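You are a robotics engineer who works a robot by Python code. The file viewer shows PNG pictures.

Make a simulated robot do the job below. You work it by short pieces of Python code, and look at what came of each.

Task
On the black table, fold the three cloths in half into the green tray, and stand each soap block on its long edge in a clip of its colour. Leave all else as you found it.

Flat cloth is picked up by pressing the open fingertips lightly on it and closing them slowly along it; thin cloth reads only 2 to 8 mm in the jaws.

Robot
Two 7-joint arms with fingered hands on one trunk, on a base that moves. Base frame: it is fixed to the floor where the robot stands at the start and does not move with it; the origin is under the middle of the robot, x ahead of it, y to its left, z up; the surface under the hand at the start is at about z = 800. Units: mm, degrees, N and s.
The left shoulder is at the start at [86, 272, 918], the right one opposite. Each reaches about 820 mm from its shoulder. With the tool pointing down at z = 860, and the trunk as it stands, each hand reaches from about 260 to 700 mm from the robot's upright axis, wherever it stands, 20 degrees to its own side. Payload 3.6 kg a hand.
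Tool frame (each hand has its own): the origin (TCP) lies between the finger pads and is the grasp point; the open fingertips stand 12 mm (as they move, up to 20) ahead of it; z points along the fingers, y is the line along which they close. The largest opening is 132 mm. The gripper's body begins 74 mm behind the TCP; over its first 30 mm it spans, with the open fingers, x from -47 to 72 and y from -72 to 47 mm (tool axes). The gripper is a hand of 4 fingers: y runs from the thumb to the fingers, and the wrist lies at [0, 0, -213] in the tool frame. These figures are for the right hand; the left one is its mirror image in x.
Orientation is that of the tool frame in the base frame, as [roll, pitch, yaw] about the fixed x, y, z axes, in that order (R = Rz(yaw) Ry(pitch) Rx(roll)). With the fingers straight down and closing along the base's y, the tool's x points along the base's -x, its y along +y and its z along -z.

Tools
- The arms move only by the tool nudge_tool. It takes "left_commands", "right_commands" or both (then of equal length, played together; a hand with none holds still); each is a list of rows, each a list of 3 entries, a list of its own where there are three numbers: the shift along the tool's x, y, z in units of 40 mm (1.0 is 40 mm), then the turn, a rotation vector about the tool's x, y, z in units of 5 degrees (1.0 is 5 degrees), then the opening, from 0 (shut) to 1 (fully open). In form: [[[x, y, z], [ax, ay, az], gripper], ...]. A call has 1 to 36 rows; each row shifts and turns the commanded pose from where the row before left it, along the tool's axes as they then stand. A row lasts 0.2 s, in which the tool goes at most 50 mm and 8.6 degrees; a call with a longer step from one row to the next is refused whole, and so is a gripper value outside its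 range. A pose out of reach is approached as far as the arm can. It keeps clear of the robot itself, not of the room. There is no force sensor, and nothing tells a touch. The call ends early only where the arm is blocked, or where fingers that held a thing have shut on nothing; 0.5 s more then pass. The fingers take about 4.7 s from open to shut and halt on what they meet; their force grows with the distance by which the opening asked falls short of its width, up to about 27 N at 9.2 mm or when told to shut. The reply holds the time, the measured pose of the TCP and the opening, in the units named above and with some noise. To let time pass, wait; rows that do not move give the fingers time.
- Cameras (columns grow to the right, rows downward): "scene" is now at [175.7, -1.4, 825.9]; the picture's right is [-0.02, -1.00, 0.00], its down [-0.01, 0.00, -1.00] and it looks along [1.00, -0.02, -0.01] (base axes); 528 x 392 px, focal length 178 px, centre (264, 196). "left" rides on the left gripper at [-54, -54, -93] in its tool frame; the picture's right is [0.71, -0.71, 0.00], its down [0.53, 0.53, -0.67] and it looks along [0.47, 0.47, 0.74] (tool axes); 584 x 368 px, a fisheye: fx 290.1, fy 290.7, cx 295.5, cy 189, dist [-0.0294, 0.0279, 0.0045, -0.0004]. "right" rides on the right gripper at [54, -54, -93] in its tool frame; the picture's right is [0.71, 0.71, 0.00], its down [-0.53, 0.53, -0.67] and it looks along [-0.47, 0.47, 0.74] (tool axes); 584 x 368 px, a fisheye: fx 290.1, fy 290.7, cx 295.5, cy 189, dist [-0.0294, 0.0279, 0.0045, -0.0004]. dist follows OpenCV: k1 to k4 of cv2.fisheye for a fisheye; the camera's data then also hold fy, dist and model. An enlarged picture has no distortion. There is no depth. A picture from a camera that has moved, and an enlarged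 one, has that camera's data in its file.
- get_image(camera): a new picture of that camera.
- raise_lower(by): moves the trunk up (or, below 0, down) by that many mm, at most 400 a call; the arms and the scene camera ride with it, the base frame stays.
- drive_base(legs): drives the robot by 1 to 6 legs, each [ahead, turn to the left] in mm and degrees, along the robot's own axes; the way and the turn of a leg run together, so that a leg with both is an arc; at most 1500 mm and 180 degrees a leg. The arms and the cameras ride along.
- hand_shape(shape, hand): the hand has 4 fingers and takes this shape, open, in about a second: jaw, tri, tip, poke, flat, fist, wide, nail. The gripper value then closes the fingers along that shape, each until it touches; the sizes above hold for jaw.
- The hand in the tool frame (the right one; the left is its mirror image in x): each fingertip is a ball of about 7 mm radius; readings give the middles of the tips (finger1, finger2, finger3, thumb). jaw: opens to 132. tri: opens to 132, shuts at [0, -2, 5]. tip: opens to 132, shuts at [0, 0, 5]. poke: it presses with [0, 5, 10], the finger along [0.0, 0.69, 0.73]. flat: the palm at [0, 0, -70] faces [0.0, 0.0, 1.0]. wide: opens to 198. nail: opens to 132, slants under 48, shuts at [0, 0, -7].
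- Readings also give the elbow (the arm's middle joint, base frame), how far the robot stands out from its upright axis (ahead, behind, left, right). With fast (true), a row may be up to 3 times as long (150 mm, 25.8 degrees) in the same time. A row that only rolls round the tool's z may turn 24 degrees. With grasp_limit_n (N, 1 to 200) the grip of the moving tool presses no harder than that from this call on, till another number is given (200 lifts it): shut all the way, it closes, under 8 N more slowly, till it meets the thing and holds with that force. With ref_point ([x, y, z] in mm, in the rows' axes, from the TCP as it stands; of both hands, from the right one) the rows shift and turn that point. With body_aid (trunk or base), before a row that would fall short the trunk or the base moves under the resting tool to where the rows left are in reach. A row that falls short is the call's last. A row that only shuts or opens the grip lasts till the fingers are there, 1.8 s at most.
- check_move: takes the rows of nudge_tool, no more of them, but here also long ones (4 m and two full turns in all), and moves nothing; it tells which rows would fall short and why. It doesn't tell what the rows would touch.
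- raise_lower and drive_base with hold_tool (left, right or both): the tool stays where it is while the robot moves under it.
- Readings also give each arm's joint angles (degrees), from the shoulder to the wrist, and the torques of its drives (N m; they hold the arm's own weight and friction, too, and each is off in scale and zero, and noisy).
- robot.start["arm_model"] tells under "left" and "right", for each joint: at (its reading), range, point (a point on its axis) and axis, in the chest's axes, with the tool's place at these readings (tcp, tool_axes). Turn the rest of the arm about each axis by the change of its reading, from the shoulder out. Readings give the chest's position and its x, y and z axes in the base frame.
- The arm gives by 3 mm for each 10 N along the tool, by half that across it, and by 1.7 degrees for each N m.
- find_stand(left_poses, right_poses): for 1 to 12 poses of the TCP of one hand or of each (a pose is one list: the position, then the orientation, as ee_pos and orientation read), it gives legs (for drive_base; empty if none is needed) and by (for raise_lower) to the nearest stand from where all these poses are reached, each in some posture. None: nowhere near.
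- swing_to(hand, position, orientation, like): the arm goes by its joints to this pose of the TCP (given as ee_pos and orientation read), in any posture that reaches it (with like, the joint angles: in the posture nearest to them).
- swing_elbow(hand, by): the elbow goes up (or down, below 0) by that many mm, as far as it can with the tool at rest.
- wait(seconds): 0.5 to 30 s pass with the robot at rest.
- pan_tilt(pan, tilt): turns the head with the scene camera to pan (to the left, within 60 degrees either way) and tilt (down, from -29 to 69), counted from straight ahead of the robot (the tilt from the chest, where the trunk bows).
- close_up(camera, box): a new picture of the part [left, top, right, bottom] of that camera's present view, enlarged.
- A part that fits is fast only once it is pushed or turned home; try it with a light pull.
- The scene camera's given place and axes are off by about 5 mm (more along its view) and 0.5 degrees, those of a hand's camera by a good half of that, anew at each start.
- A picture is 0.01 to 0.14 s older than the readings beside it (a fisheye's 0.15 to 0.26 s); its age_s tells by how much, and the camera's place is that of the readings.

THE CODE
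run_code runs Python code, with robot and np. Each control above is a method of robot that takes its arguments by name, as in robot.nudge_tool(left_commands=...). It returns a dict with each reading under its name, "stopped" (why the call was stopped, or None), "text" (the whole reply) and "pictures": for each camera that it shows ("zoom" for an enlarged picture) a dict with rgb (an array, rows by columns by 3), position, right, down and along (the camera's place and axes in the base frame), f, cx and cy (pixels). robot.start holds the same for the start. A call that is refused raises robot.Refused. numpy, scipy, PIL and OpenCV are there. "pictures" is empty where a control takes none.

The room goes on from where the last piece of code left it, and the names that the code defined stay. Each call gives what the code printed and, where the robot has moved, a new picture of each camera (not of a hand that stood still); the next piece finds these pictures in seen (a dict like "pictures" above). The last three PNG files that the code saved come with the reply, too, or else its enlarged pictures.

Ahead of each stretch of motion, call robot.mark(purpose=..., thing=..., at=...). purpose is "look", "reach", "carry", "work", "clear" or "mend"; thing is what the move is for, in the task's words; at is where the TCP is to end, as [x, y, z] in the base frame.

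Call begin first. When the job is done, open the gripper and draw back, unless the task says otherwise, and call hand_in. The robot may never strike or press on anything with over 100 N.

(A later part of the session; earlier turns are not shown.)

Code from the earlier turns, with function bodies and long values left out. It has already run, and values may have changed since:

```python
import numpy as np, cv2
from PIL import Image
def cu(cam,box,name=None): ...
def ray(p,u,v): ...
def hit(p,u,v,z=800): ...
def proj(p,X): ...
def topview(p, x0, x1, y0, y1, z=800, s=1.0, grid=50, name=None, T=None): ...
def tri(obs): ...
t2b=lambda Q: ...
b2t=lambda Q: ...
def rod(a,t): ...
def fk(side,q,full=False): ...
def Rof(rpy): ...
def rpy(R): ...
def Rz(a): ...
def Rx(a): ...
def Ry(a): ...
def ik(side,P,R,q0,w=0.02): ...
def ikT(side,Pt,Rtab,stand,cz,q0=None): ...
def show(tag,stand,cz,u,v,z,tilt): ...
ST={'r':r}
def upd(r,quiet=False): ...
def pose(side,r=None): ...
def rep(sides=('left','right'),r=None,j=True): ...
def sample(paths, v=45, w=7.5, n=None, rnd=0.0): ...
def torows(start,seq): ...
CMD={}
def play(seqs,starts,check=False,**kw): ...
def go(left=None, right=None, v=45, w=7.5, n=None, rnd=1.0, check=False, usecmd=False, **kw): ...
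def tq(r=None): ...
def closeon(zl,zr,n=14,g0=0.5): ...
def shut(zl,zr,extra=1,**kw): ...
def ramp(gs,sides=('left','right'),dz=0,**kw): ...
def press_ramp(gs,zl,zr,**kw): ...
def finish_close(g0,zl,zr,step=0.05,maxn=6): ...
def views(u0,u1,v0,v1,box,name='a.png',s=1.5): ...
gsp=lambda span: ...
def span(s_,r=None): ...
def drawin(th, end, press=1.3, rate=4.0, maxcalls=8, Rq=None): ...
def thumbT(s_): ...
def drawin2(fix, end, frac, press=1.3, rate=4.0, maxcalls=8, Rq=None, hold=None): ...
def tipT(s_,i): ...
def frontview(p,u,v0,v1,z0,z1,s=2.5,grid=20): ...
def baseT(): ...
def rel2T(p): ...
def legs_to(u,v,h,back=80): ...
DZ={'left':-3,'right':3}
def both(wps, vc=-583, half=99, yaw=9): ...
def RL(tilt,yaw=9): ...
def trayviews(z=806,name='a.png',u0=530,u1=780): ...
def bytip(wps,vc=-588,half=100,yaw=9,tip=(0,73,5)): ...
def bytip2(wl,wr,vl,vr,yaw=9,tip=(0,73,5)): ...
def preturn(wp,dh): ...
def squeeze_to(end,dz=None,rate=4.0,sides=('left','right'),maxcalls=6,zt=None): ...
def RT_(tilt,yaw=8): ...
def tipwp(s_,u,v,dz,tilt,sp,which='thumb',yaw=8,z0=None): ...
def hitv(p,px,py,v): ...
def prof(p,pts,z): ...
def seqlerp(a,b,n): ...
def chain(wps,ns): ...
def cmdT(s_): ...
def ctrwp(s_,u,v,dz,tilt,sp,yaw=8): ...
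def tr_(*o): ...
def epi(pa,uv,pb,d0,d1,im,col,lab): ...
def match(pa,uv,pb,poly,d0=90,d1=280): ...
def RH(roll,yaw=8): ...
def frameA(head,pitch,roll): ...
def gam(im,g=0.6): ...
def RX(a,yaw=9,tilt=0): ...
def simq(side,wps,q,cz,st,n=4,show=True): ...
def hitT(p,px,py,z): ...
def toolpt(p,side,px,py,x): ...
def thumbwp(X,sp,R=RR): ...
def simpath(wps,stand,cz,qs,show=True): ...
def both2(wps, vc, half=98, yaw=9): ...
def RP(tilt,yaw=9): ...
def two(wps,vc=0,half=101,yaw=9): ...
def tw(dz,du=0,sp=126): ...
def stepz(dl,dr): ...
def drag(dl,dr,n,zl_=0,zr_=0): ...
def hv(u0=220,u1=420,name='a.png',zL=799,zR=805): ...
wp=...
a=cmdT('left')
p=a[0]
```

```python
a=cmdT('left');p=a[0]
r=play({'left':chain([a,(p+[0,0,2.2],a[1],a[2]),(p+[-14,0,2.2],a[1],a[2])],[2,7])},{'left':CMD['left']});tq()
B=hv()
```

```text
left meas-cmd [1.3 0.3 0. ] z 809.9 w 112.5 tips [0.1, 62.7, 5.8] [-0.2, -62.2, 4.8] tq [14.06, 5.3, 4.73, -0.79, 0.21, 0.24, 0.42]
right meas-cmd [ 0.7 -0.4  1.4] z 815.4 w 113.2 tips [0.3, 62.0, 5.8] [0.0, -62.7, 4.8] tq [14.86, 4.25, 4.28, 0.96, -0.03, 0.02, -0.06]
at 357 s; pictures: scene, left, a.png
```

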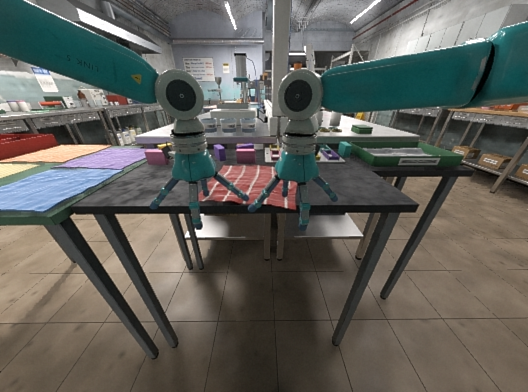

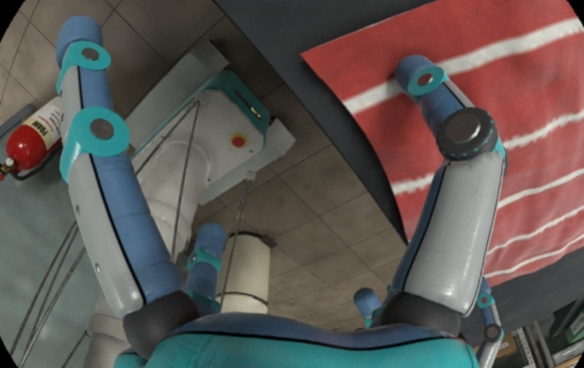

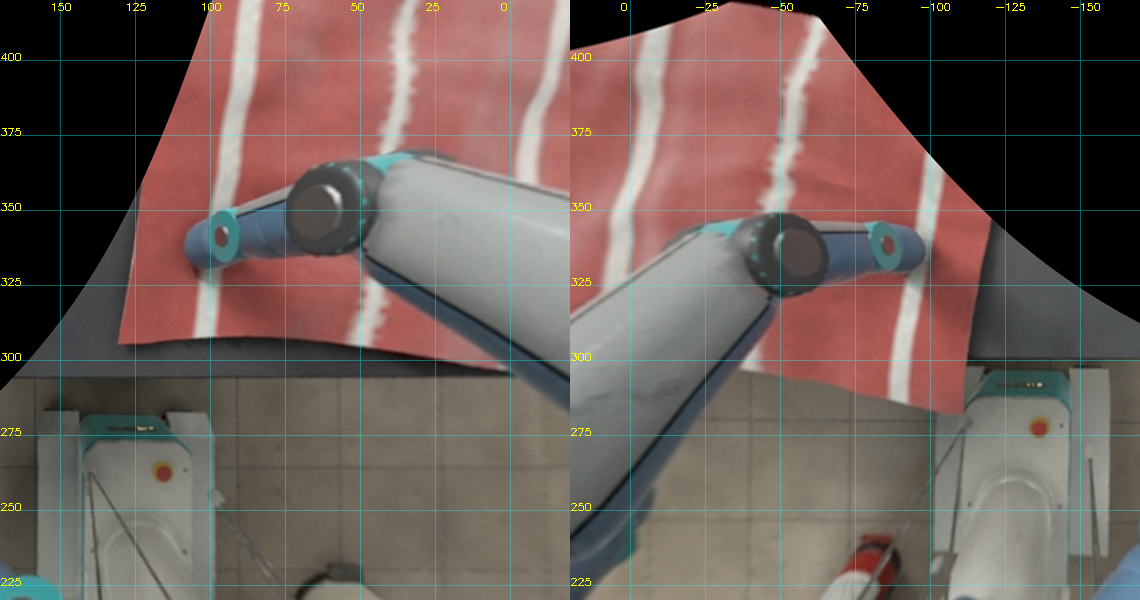

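```python
a=cmdT('left');p=a[0];print(p,tipT('left',3))
def ww(du,dv,z): return (np.array([p[0]+du,p[1]+dv,z]),a[1],a[2])
wp=[a,ww(4,0,814),ww(24,-3,814),ww(29,-3,809.2),ww(29,-3,809.2),ww(9,-3,809.2)]
r=play({'left':chain(wp,[1,2,2,1,10])},{'left':CMD['left']});tq();print(tipT('left',3))
B=hv()
```

```text
[274.8  92.1 809.9] [337.5 102.3]
left meas-cmd [0.8 0.1 0.3] z 809.5 w 112.8 tips [0.1, 62.7, 5.8] [-0.2, -62.2, 4.8] tq [13.49, 4.38, 4.52, -0.95, 0.36, 0.39, 0.41]
right meas-cmd [ 0.7 -0.5  1.3] z 815.3 w 112.8 tips [0.3, 62.0, 5.8] [0.0, -62.7, 4.8] tq [14.76, 3.88, 4.08, 0.62, 0.03, -0.08, -0.1]
[346.   99.1]
at 361 s; pictures: scene, left, a.png
```

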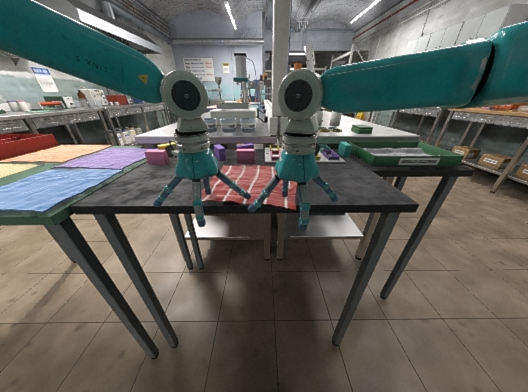

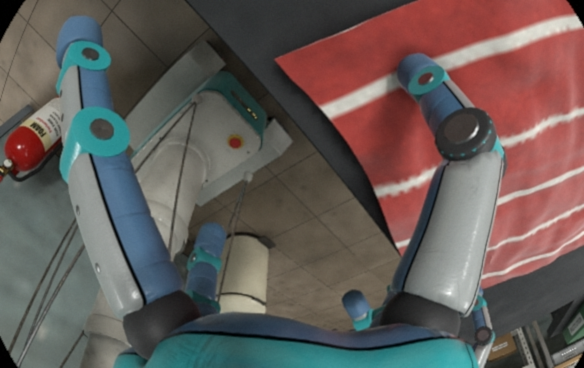

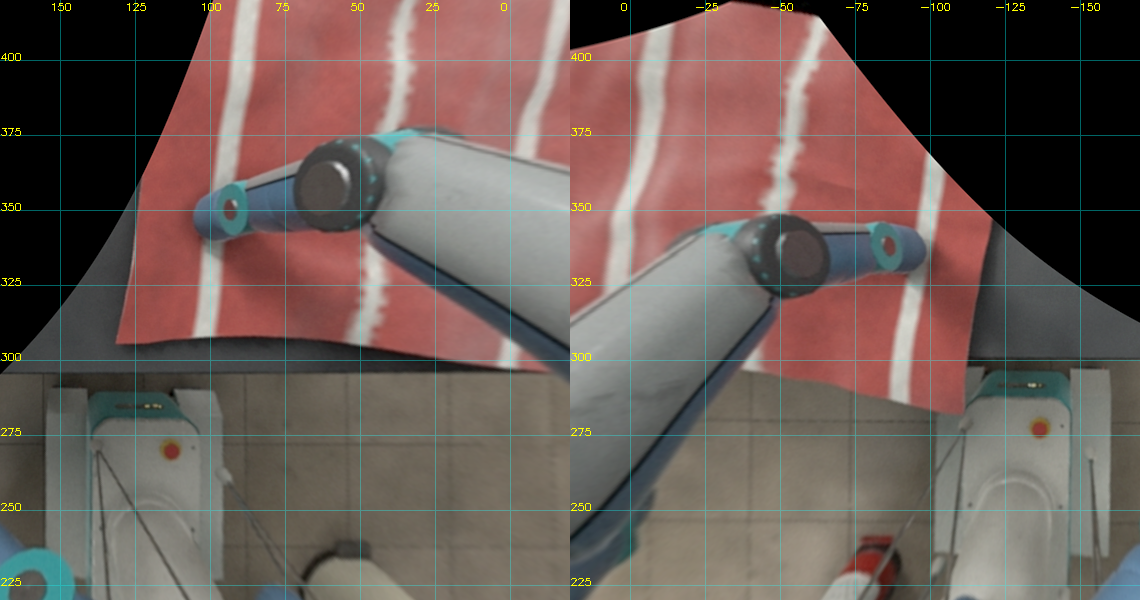

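```python
robot.mark(purpose='work',thing='slide the red cloth over the table edge',at=t2b([246,0,812]).tolist())
r=drag(-34,-26,17,zl_=-0.3);tq();print(tipT('left',3),tipT('right',3))
B=hv()
```

```text
left meas-cmd [ 0.  -0.3  0.8] z 809.7 w 112.5 tips [0.1, 62.7, 5.8] [-0.5, -60.7, 5.3] tq [12.93, 5.04, 4.45, -0.59, 0.3, 0.24, 0.44]
right meas-cmd [ 0.9 -1.6  1.2] z 815.2 w 112.8 tips [0.3, 62.0, 5.8] [-0.6, -62.6, 6.0] tq [14.13, 3.77, 4.51, 1.29, 0.19, -0.02, -0.05]
[309.7  98.9] [310.4 -93.1]
at 365 s; pictures: scene, right, left, a.png
```

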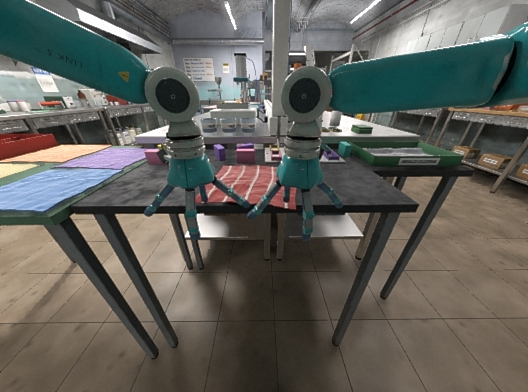

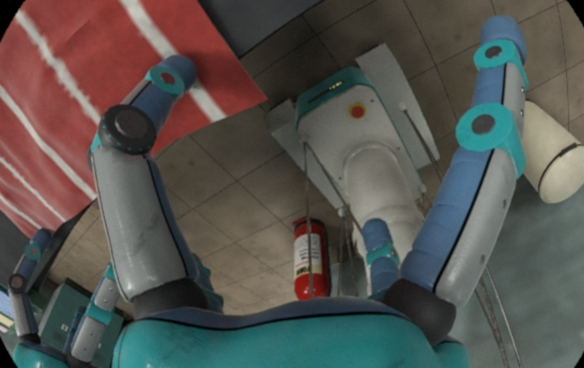

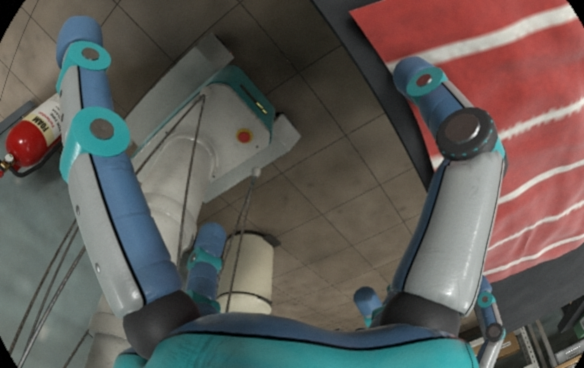

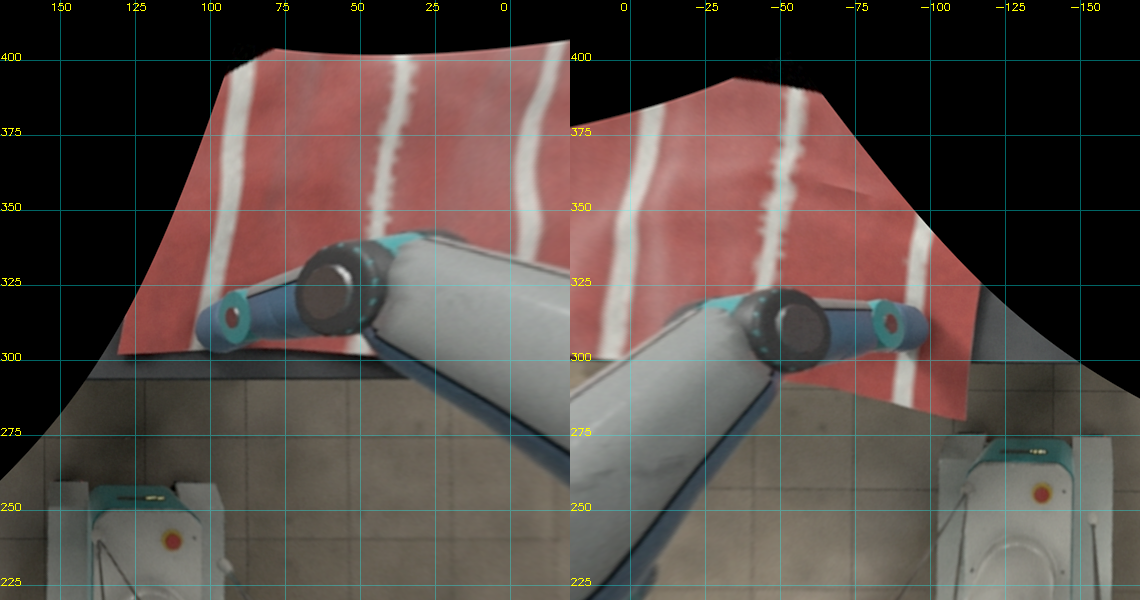

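```python
def f2wp(X,sp,tilt,yaw):
    R=RP(tilt,yaw);return (np.array(X,float)-R@np.array([0,sp/2,5.]),R,max(0,gsp(sp)))
for s_ in ('left','right'): print(cmdT(s_)[0])
Lw=[([238,92,826],RP(4,9),gsp(120)),([222,100,822],RP(30,9),gsp(85)),f2wp([205,105,785],60,52,9)]
Rw=[([246,-101,830],RP(4,8),gsp(120)),([250,-97,826],RP(30,4),gsp(85)),f2wp([262,-93,778],60,56,0)]
c=go(left=Lw,right=Rw,v=20,w=6,check=True,usecmd=True)
if 'every row' in c['text']:
    robot.mark(purpose='reach',thing='red cloth right corner',at=t2b([300,-93,820]).tolist())
    r=go(left=Lw,right=Rw,v=20,w=6,usecmd=True);rep()
    pr=robot.get_image(camera='right')['pictures']['right'];Image.fromarray(gam(pr['rgb'],.8)).resize((1168,736),Image.BICUBIC).save('c.png')
    zs=cu('scene',[250,160,340,230],'b.png')
```

```text
[249.8  89.1 808.9]
[ 247.8 -101.9  814. ]
every row is in reach
left fingertips at the last pose, as now bent (base frame): [[249.0, 146.0, 806.0], [205.0, 48.0, 760.0], [218.0, -43.0, 830.0], [282.0, 48.0, 857.0]]
right fingertips at the last pose, as now bent (base frame): [[209.0, -253.0, 811.0], [213.0, -154.0, 751.0], [262.0, -74.0, 808.0], [280.0, -173.0, 855.0]]
left T [219.3 109.6 812.2] rpyT [-128.5   -6.9  -84.6] w 44.4 ('q', [92.7, 31.9, -124.9, 126.3, -163.3, 84.5, 151.1])
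right T [275.2 -94.4 804.9] rpyT [-123.7   -0.1  -90.1] w 44.8 ('q', [68.2, 24.9, -93.5, 105.4, 7.5, -87.9, -71.0])
t 368.1 base T [-213.3  -35.7] -0.7 chest [-210.0, 17.3, 1128.6]
at 368 s; pictures: scene, right, left, c.png, b.png
```

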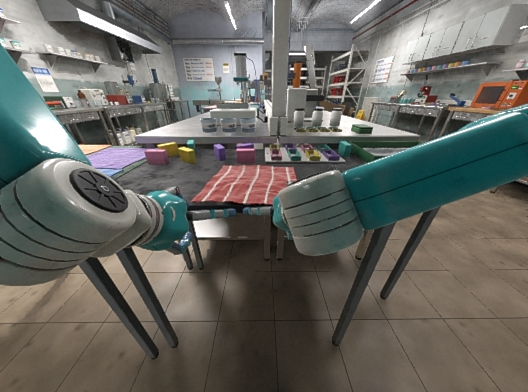

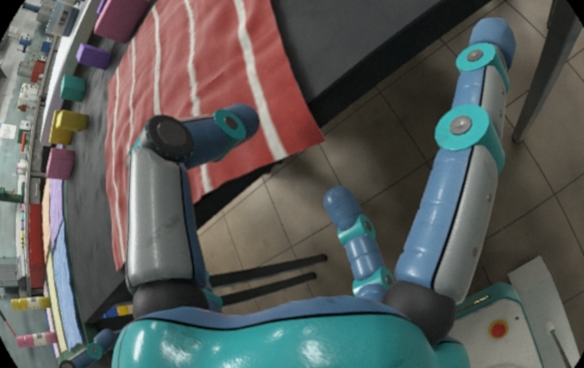

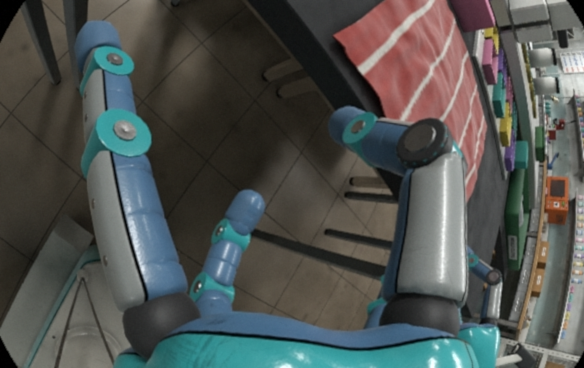

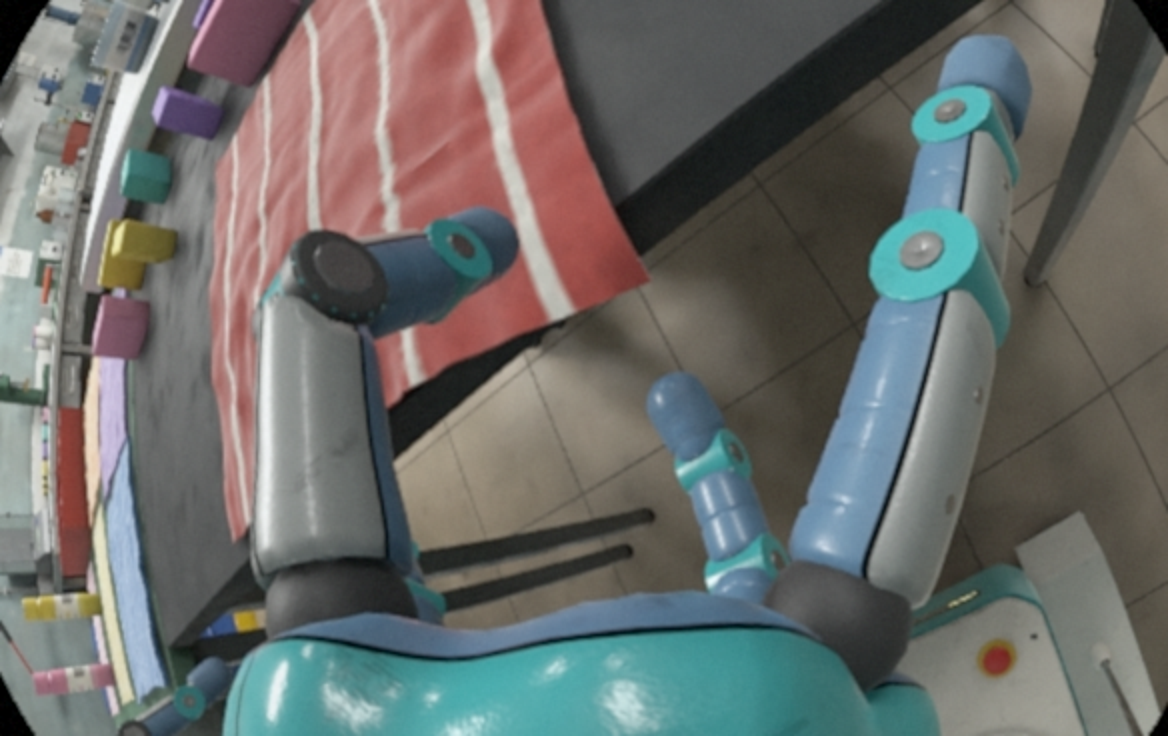

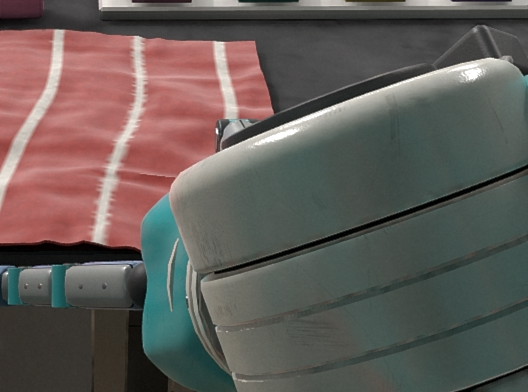

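```python
c1=tr_((B['right'],267,97),(pr,324.5,140));c2=tr_((B['right'],217.5,118),(pr,281.5,158))
tr_((B['right'],246,64),(pr,308,104))
for z in (800,803,806): print(z,hitT(pr,330,88,z),hitT(pr,420,14,z),hitT(B['right'],290,30,z))
P,R=pose('right');f=ST['r']['right_fingertips']
for i in range(4): print(i,b2t(P+R@np.array(f[i])),proj(pr,P+R@np.array(f[i])))
```

```text
[ 280.  -112.1  803.4] [0.4, 0.4]
[285.7 -91.1 804.5] [0.7, 0.7]
[ 295.9 -115.3  807. ] [0.1, 0.1]
800 [ 299.9 -125.4  800. ] [ 300.9 -176.   800. ] [ 295.6 -134.2  800. ]
803 [ 297.7 -126.   803. ] [ 298.7 -175.1  803. ] [ 296.  -134.6  803. ]
806 [ 295.6 -126.7  806. ] [ 296.5 -174.3  806. ] [ 296.4 -134.9  806. ]
0 [ 268.9 -188.3  808.9] [497.1  35.8]
1 [264.1 -94.5 778.5] [336.7 200.1]
2 [270.1  -2.9 808.2] [185.  267.9]
3 [297.  -94.3 825.9] [240.7 123.1]
at 368 s; pictures: none, as the robot has not moved
```

```python
Rw=[f2wp(x,sp,56,0) for x,sp in (([283,-99,786],54),([288,-99,797],50),([289.5,-99,806.5],48),([293.5,-98,812.5],46),([300,-97,815.5],46),([311,-95,816.5],46))]
r=go(right=Rw,v=6,rnd=0.4,usecmd=True);rep(('right',));tq()
pr=robot.get_image(camera='right')['pictures']['right'];Image.fromarray(gam(pr['rgb'],.8)).resize((1168,736),Image.BICUBIC).save('c.png')
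zl=cu('left',[400,150,584,334],'a.png')
```

```text
right T [320.6 -95.8 838.3] rpyT [-123.8    0.   -90. ] w 30.3 ('q', [72.4, 27.0, -89.7, 101.4, 12.9, -82.4, -75.5])
t 371.0 base T [-213.3  -35.7] -0.7 chest [-210.0, 17.4, 1128.6]
left meas-cmd [ 0.  -0.1  0.7] z 812.1 w 44.4 tips [-0.3, 28.8, 5.9] [-0.4, -28.4, 4.4] tq [11.91, 3.9, 3.1, 0.53, -0.15, 0.59, 0.39]
right meas-cmd [ 0.9 -0.8 -0.1] z 838.3 w 30.3 tips [-0.3, 21.8, 4.5] [-0.1, -23.4, 5.9] tq [13.44, 4.1, 4.84, 0.82, -0.5, -0.24, -0.1]
at 371 s; pictures: scene, right, c.png, a.png
```

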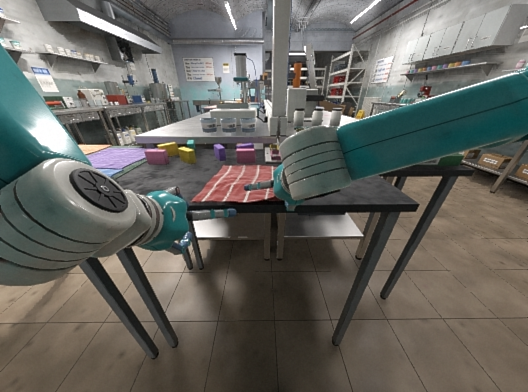

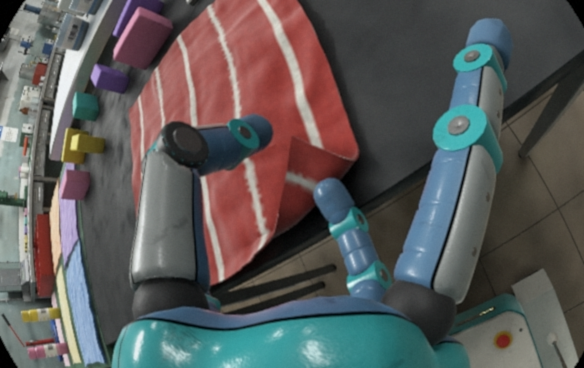

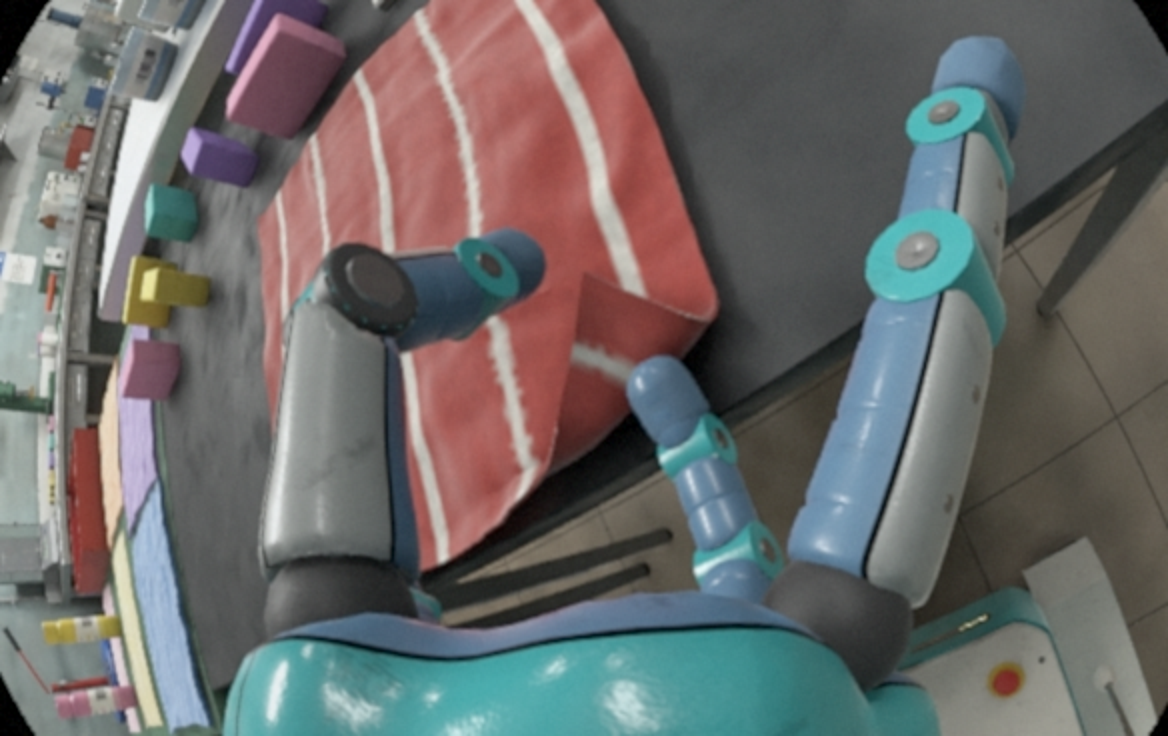

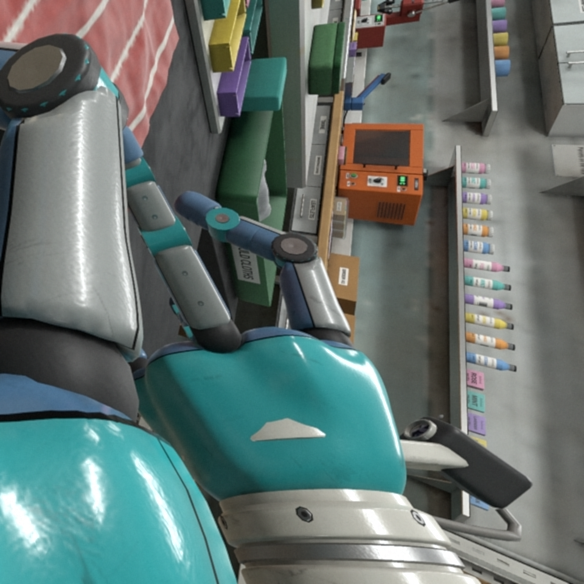

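```python
zr=cu('right',[230,90,400,260]);Image.fromarray(gam(zr['rgb'],.7)).save('a.png')
zs=cu('scene',[230,160,310,220],'b.png')
print('cam',b2t(pr['position']))
for z in (807,812,817): print('bend',hitT(pr,358,157,z),' near-edge bend',hitT(pr,272,237,z))
for z in (825,830,835,840,845,850,855): print('corner',hitT(pr,291.5,137,z),'stripe end',hitT(pr,287,176,z))
P,R=pose('right');f=ST['r']['right_fingertips']
for i in (1,3): print(i,b2t(P+R@np.array(f[i])),proj(pr,P+R@np.array(f[i])))
```

```text
cam [ 273.4 -148.9  933.6]
bend [ 322.9 -114.   807. ]  near-edge bend [313.7 -47.5 807. ]
bend [ 320.9 -115.4  812. ]  near-edge bend [312.1 -51.5 812. ]
bend [ 319.  -116.8  817. ]  near-edge bend [310.5 -55.5 817. ]
corner [344.2 -95.7 825. ] stripe end [329.1 -84.3 825. ]
corner [340.9 -98.1 830. ] stripe end [326.5 -87.3 830. ]
corner [ 337.7 -100.6  835. ] stripe end [324.  -90.3 835. ]
corner [ 334.4 -103.   840. ] stripe end [321.4 -93.2 840. ]
corner [ 331.2 -105.5  845. ] stripe end [318.8 -96.2 845. ]
corner [ 327.9 -107.9  850. ] stripe end [316.3 -99.2 850. ]
corner [ 324.6 -110.4  855. ] stripe end [ 313.7 -102.2  855. ]
1 [312.2 -95.5 817.7] [327.8 195. ]
3 [338.5 -95.7 854.5] [252.6 133. ]
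at 371 s; pictures: a.png, b.png
```

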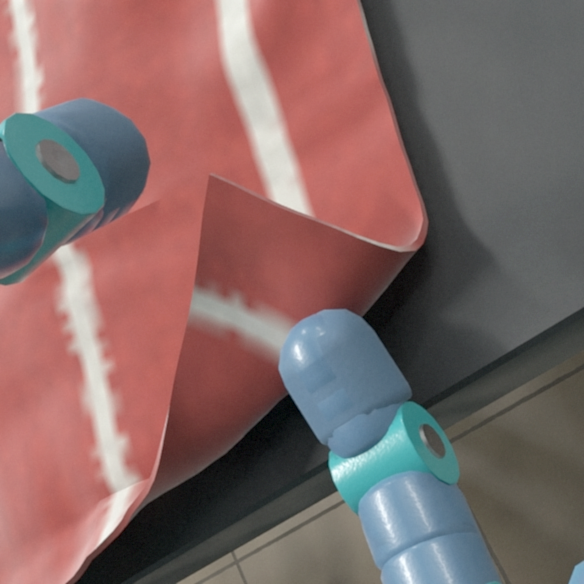

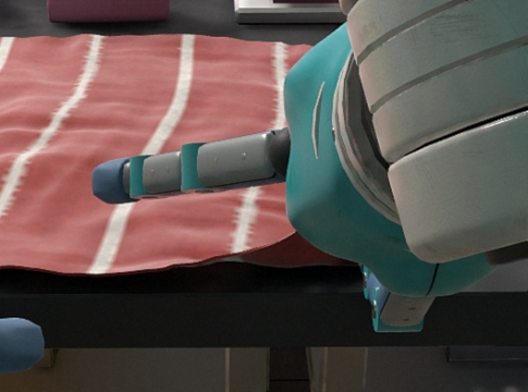

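```python
r=go(right=[f2wp([312,-91,824],46,22,0)],v=8,w=6,usecmd=True)
zr=cu('right',[220,90,390,260]);Image.fromarray(gam(zr['rgb'],.7)).save('a.png')
rep(('right',))
```

```text
right T [332.7 -92.2 837.3] rpyT [-157.8    0.1  -89.9] w 31.1 ('q', [78.2, 25.8, -77.8, 82.7, 58.6, -75.3, -104.0])
t 373.6 base T [-213.3  -35.7] -0.7 chest [-209.9, 17.3, 1128.6]
at 374 s; pictures: scene, right, a.png
```

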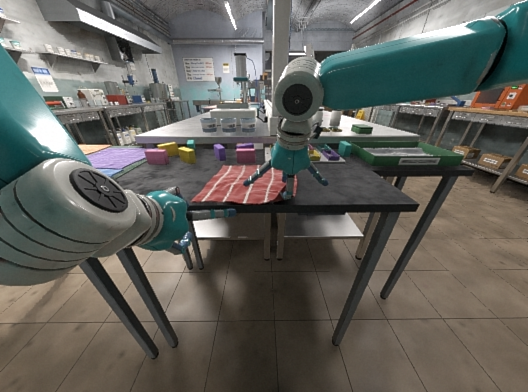

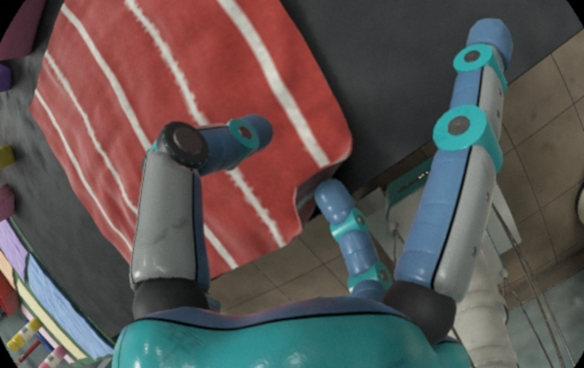

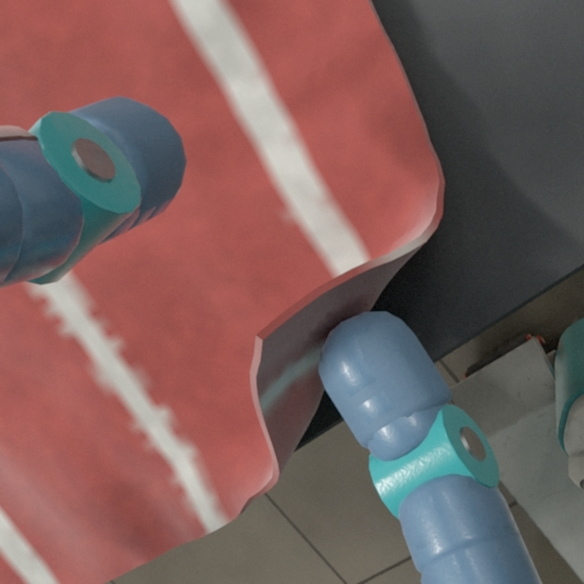

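```python
cn=tr_((pr,291.5,137),(zr,258,338))
a=cmdT('right');b=f2wp([313,-91,825],14,22,0)
seq=chain([a,f2wp([312.5,-91,824.5],26,22,0),(b[0],b[1],0.0),(b[0],b[1],0.0)],[4,4,3])
r=play({'right':seq},{'right':CMD['right']});tq()
zr=cu('right',[220,90,390,260]);Image.fromarray(gam(zr['rgb'],.7)).save('a.png')
```

```text
[ 330.9 -100.9  848.4] [5.6, 5.6]
left meas-cmd [ 0.  -0.1  0.7] z 812.1 w 44.4 tips [-0.3, 28.8, 5.9] [-0.4, -28.4, 4.4] tq [11.53, 4.11, 2.92, 0.51, -0.1, 0.64, 0.35]
right meas-cmd [ 1.8 -2.  -0.1] z 832.2 w 10.7 tips [0.4, 3.0, 0.1] [0.0, -6.3, 3.1] tq [15.49, 4.19, 4.95, 0.66, -0.22, 0.0, -0.1]
at 376 s; pictures: scene, right, a.png
```

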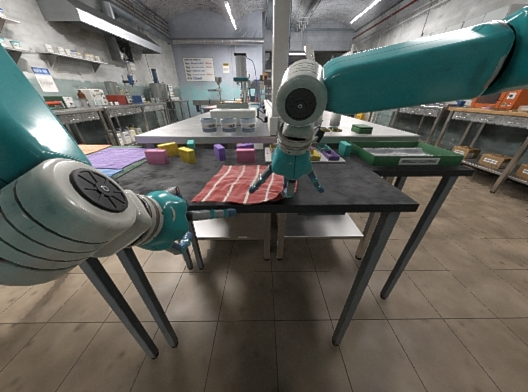

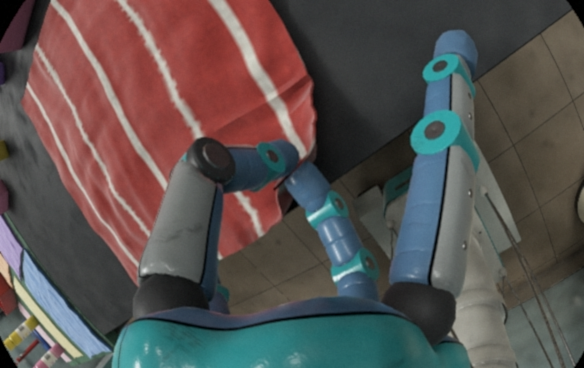

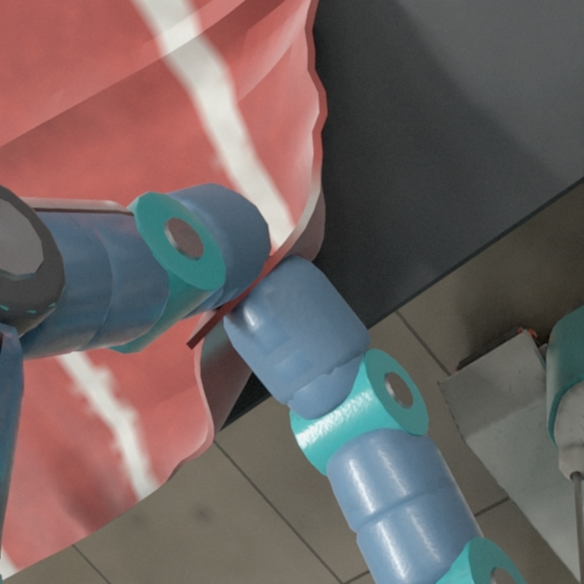

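```python
CMD['right']=pose('right')
robot.mark(purpose='work',thing='draw the red cloth over the table edge',at=t2b([245,-138,824]).tolist())
r=go(right=[([298,-97,826],RP(34,0),0),([272,-117,823],RP(42,0),0),([245,-140,822],RP(46,0),0)],v=10,w=5);rep(('right',));tq()
pl=robot.get_image(camera='left')['pictures']['left'];Image.fromarray(gam(pl['rgb'],.8)).resize((1168,736),Image.BICUBIC).save('c.png')
zs=cu('scene',[170,150,300,240],'b.png')
```

```text
right T [ 244.1 -138.7  822.5] rpyT [-134.1    0.1  -90.2] w 10.7 ('q', [69.9, 35.3, -90.2, 118.2, 20.0, -87.8, -73.4])
t 378.6 base T [-213.3  -35.7] -0.7 chest [-210.0, 17.4, 1128.6]
left meas-cmd [-0.1 -0.1  0.7] z 812.1 w 44.4 tips [-0.3, 28.8, 5.9] [-0.4, -28.4, 4.4] tq [11.75, 4.05, 3.05, 0.49, -0.1, 0.66, 0.39]
right meas-cmd [-0.9  1.3  0.5] z 822.5 w 10.7 tips [0.4, 3.0, 0.1] [0.0, -6.3, 3.1] tq [12.33, 4.19, 4.35, 1.23, -0.45, -0.22, -0.14]
at 379 s; pictures: scene, right, c.png, b.png
```

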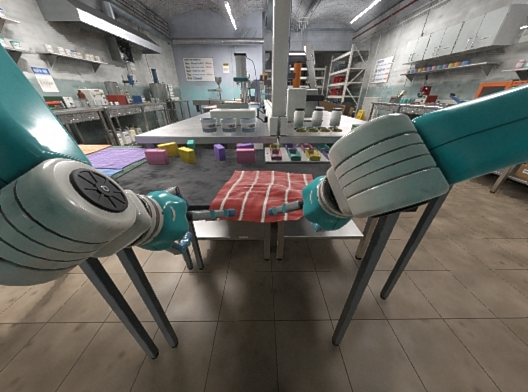

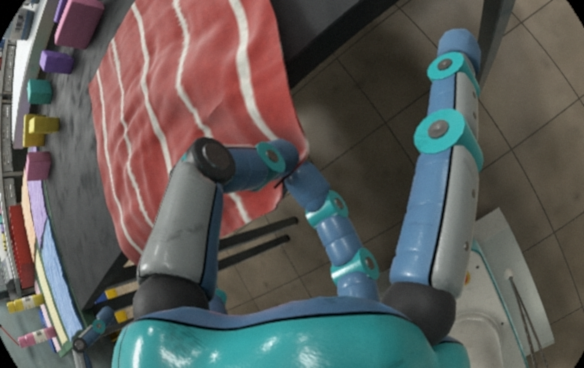

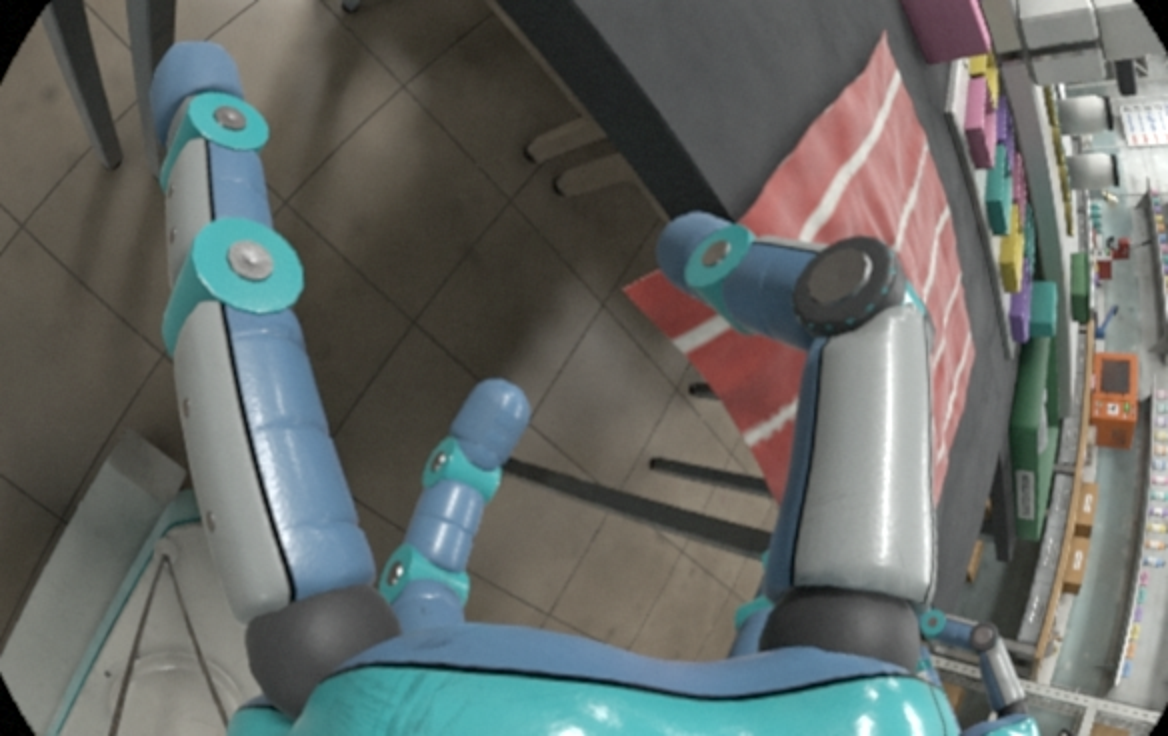

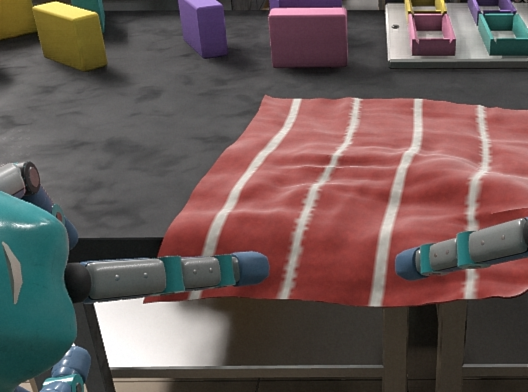

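```python
NLr=tr_((pl,311.5,145),(zs,143,302))
s1=tr_((pl,340,173),(zs,194,298))
s2=tr_((pl,373.5,219),(zs,283,298))
e=tr_((pl,368,112),(zs,163,240))
for z in (798,800,802): print(hitT(pl,300,35,z),hitT(pl,368,112,z))
P,R=pose('left');f=ST['r']['left_fingertips']
for i in range(4): print(i,b2t(P+R@np.array(f[i])),proj(pl,P+R@np.array(f[i])),proj(zs,P+R@np.array(f[i])))
```

```text
[259.4  88.1 781.5] [4.4, 4.4]
[260.7  60.4 783.7] [3.8, 3.8]
[257.   12.1 786.4] [3.6, 3.6]
[292.2  81.4 801.4] [2.5, 2.5]
[282.9 144.8 798. ] [292.3  80.7 798. ]
[280.8 145.3 800. ] [290.1  82.4 800. ]
[278.8 145.8 802. ] [287.9  84.1 802. ]
0 [206.3 200.9 804.3] [101.4  37.4] [-151.8  345.5]
1 [206.2 105.5 786.1] [253.  200.3] [ 68.2 374.7]
2 [223.4  18.4 826.5] [405.1 267.4] [252.9 281.5]
3 [240.  114.3 831.4] [347.4 127.8] [ 55.1 253.2]
at 379 s; pictures: none, as the robot has not moved
```

```python
Lw=[f2wp(x,sp,50,9) for x,sp in (([232,78,764],58),([258,65,764],56),([273,63,774],52),([275,63,790],46))]
c=go(left=Lw,v=12,rnd=0.6,check=True)
if 'every row' in c['text']:
    robot.mark(purpose='reach',thing='red cloth left corner',at=t2b([278,63,800]).tolist())
    r=go(left=Lw,v=12,rnd=0.6);rep(('left',))
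    pl=robot.get_image(camera='left')['pictures']['left'];Image.fromarray(gam(pl['rgb'],.8)).resize((1168,736),Image.BICUBIC).save('c.png')
    zs=cu('scene',[170,150,300,240],'b.png')
```

```text
every row is in reach
left fingertips at the last pose, as now bent (base frame): [[304.0, 82.0, 803.0], [278.0, -10.0, 786.0], [274.0, -99.0, 826.0], [316.0, -11.0, 830.0]]
left T [285.5  66.5 810.8] rpyT [-130.    -7.1  -84.4] w 32.6 ('q', [94.2, 27.9, -120.2, 110.5, -155.5, 72.0, 143.7])
t 381.4 base T [-213.3  -35.7] -0.7 chest [-210.2, 17.1, 1130.1]
at 381 s; pictures: scene, left, c.png, b.png
```

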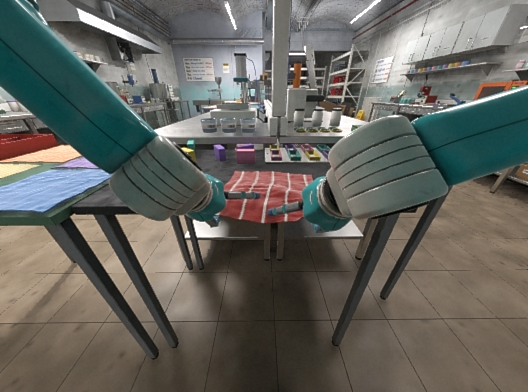

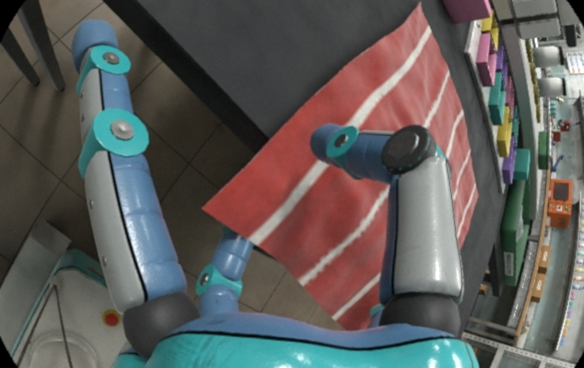

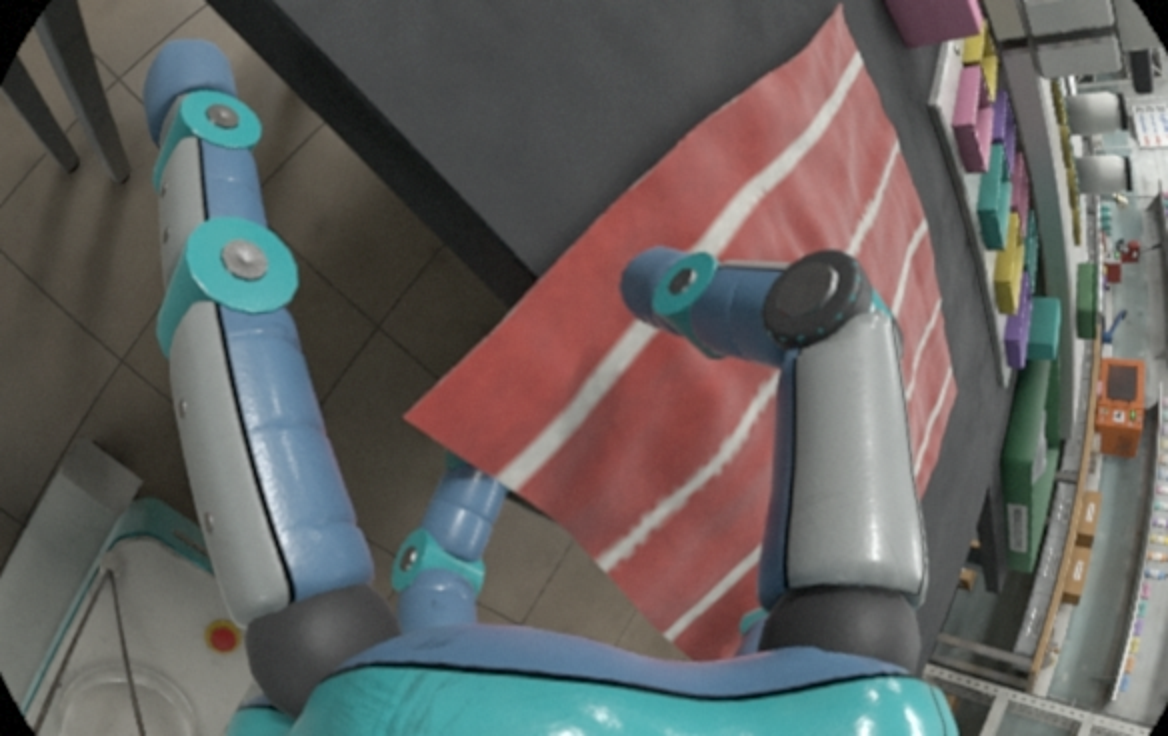

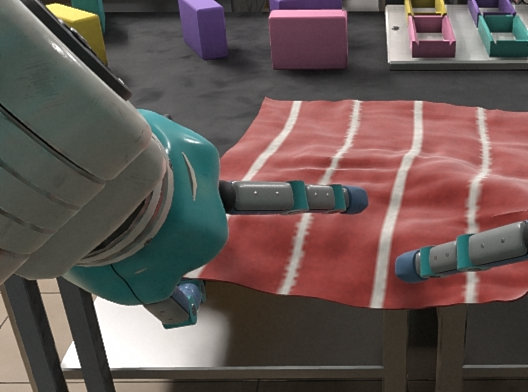

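```python
print(hitT(pl,202,208,800),hitT(pl,253,241,800),hitT(pl,268,139,798),hitT(pl,150,37,798))
a=cmdT('left');b=f2wp([274,62,797],14,50,9)
seq=chain([a,f2wp([274.5,62,795],26,50,9),(b[0],b[1],0.0),(b[0],b[1],0.0)],[4,4,3])
r=play({'left':seq},{'left':CMD['left']});tq()
zl=cu('left',[190,100,370,280]);Image.fromarray(gam(zl['rgb'],.7)).save('a.png')
```

```text
[252.6  87.1 800. ] [254.7  59.3 800. ] [293.6  80.6 798. ] [287.2 146.  798. ]
left meas-cmd [ 0.1  0.2 -0.4] z 805.1 w 0.0 tips [-0.2, -1.6, 7.4] [0.5, -6.8, 8.8] tq [13.0, 4.84, 3.57, -0.68, -0.14, 0.58, 0.35]
right meas-cmd [-0.8  1.   0.9] z 822.9 w 10.7 tips [0.4, 3.0, 0.1] [0.0, -6.3, 3.1] tq [12.69, 3.81, 4.38, 1.58, -0.37, -0.28, -0.09]
at 385 s; pictures: scene, left, a.png
```

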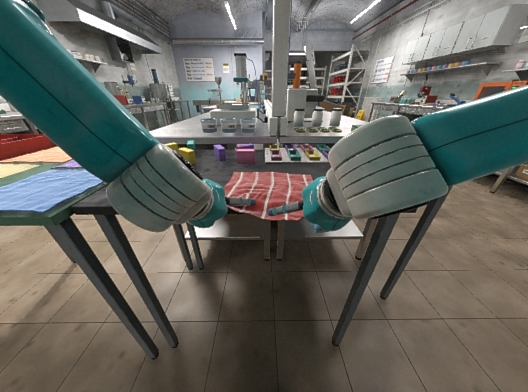

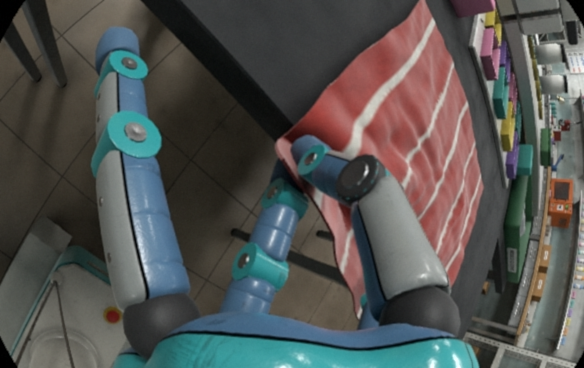

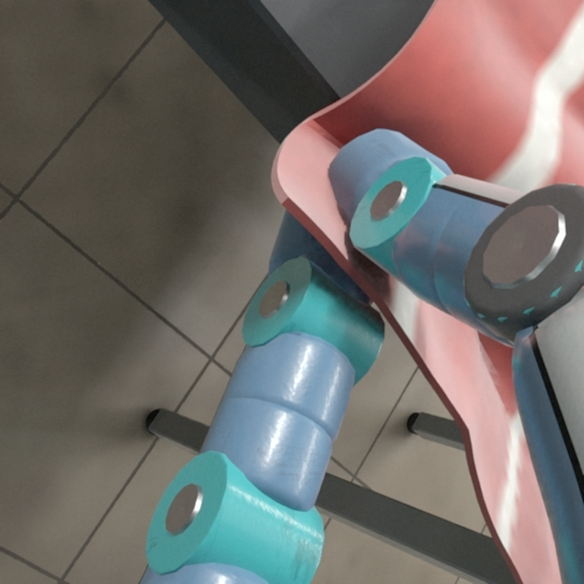

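```python
r=ramp([0.05,0.09,0.09,0.07,0.05,0.035,0.02,0.0,0,0],sides=('left',));tq();print(ST['r']['left_fingertips'])
zl=cu('left',[190,100,370,280]);Image.fromarray(gam(zl['rgb'],.7)).save('a.png')
```

```text
left meas-cmd [ 0.2  0.1 -0.3] z 805.2 w 5.2 tips [-0.1, 6.1, 3.7] [0.5, -6.2, 4.2] tq [12.79, 4.31, 3.6, -0.54, -0.14, 0.59, 0.39]
right meas-cmd [-0.8  1.   0.9] z 822.9 w 10.7 tips [0.4, 3.0, 0.1] [0.0, -6.3, 3.1] tq [12.19, 3.53, 4.47, 1.48, -0.41, -0.23, -0.09]
[[-82.4, 0.1, 1.4], [-0.1, 6.1, 3.7], [79.8, 0.3, 2.1], [0.5, -6.2, 4.2]]
at 389 s; pictures: scene, left, a.png
```

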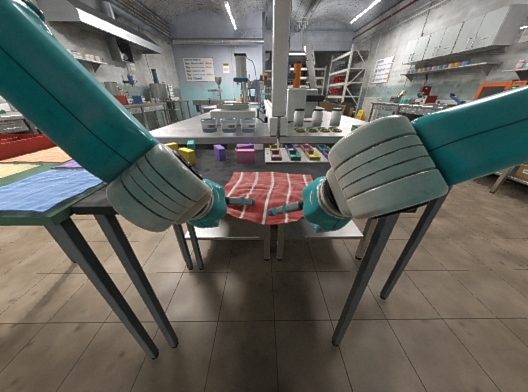

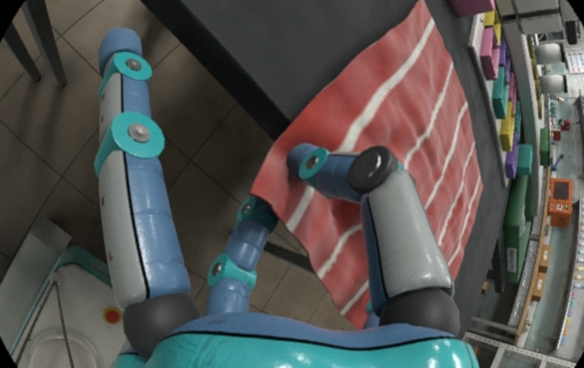

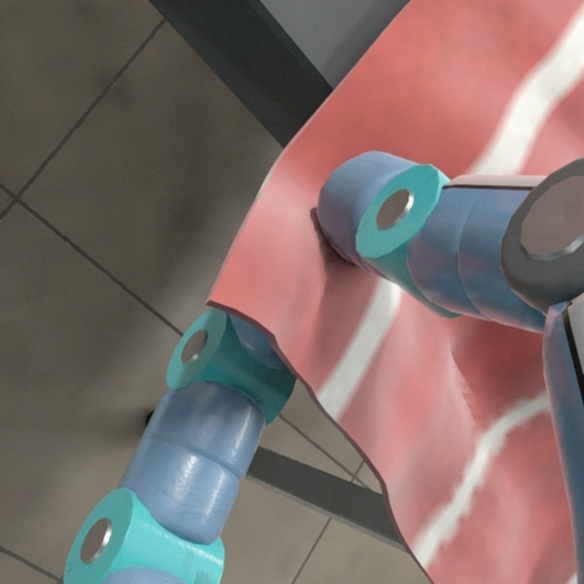

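```python
CMD['left']=pose('left');CMD['right']=pose('right')
def two2(wps,vc,half=99,yl=11,yr=0):
    return dict(left=[([u,vc+half,z+DZ['left']],RP(t,yl),g) for u,z,t,g in wps],right=[([u,vc-half,z+DZ['right']],RP(t,yr),g) for u,z,t,g in wps])
W=two2([(272,862,44,0),(310,950,32,0),(350,1030,21,0),(365,1095,15,0)],vc=-38)
c=go(**W,v=18,w=5,check=True)
if 'every row' in c['text']:
    robot.mark(purpose='carry',thing='red cloth',at=t2b([365,-38,1095]).tolist())
    r=go(**W,v=18,w=5);rep()
    zs=cu('scene',[180,50,350,200],'b.png')
```

```text
every row is in reach
left fingertips at the last pose, as now bent (base frame): [[376.0, 46.0, 1087.0], [364.0, -35.0, 1087.0], [364.0, -115.0, 1094.0], [376.0, -36.0, 1090.0]]
right fingertips at the last pose, as now bent (base frame): [[296.0, -306.0, 1097.0], [314.0, -225.0, 1097.0], [339.0, -144.0, 1098.0], [324.0, -227.0, 1097.0]]
left T [ 366.5   61.4 1092. ] rpyT [-165.4   -3.   -79.4] w 5.5 ('q', [117.2, 37.3, -97.0, 68.8, -69.2, 77.5, 63.5])
right T [ 364.9 -135.9 1098.2] rpyT [-165.    -0.2  -89.9] w 10.7 ('q', [101.5, 32.9, -65.0, 66.7, 85.7, -96.3, -125.9])
t 393.4 base T [-213.3  -35.7] -0.7 chest [-209.7, 17.1, 1128.8]
at 394 s; pictures: scene, right, left, b.png
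```

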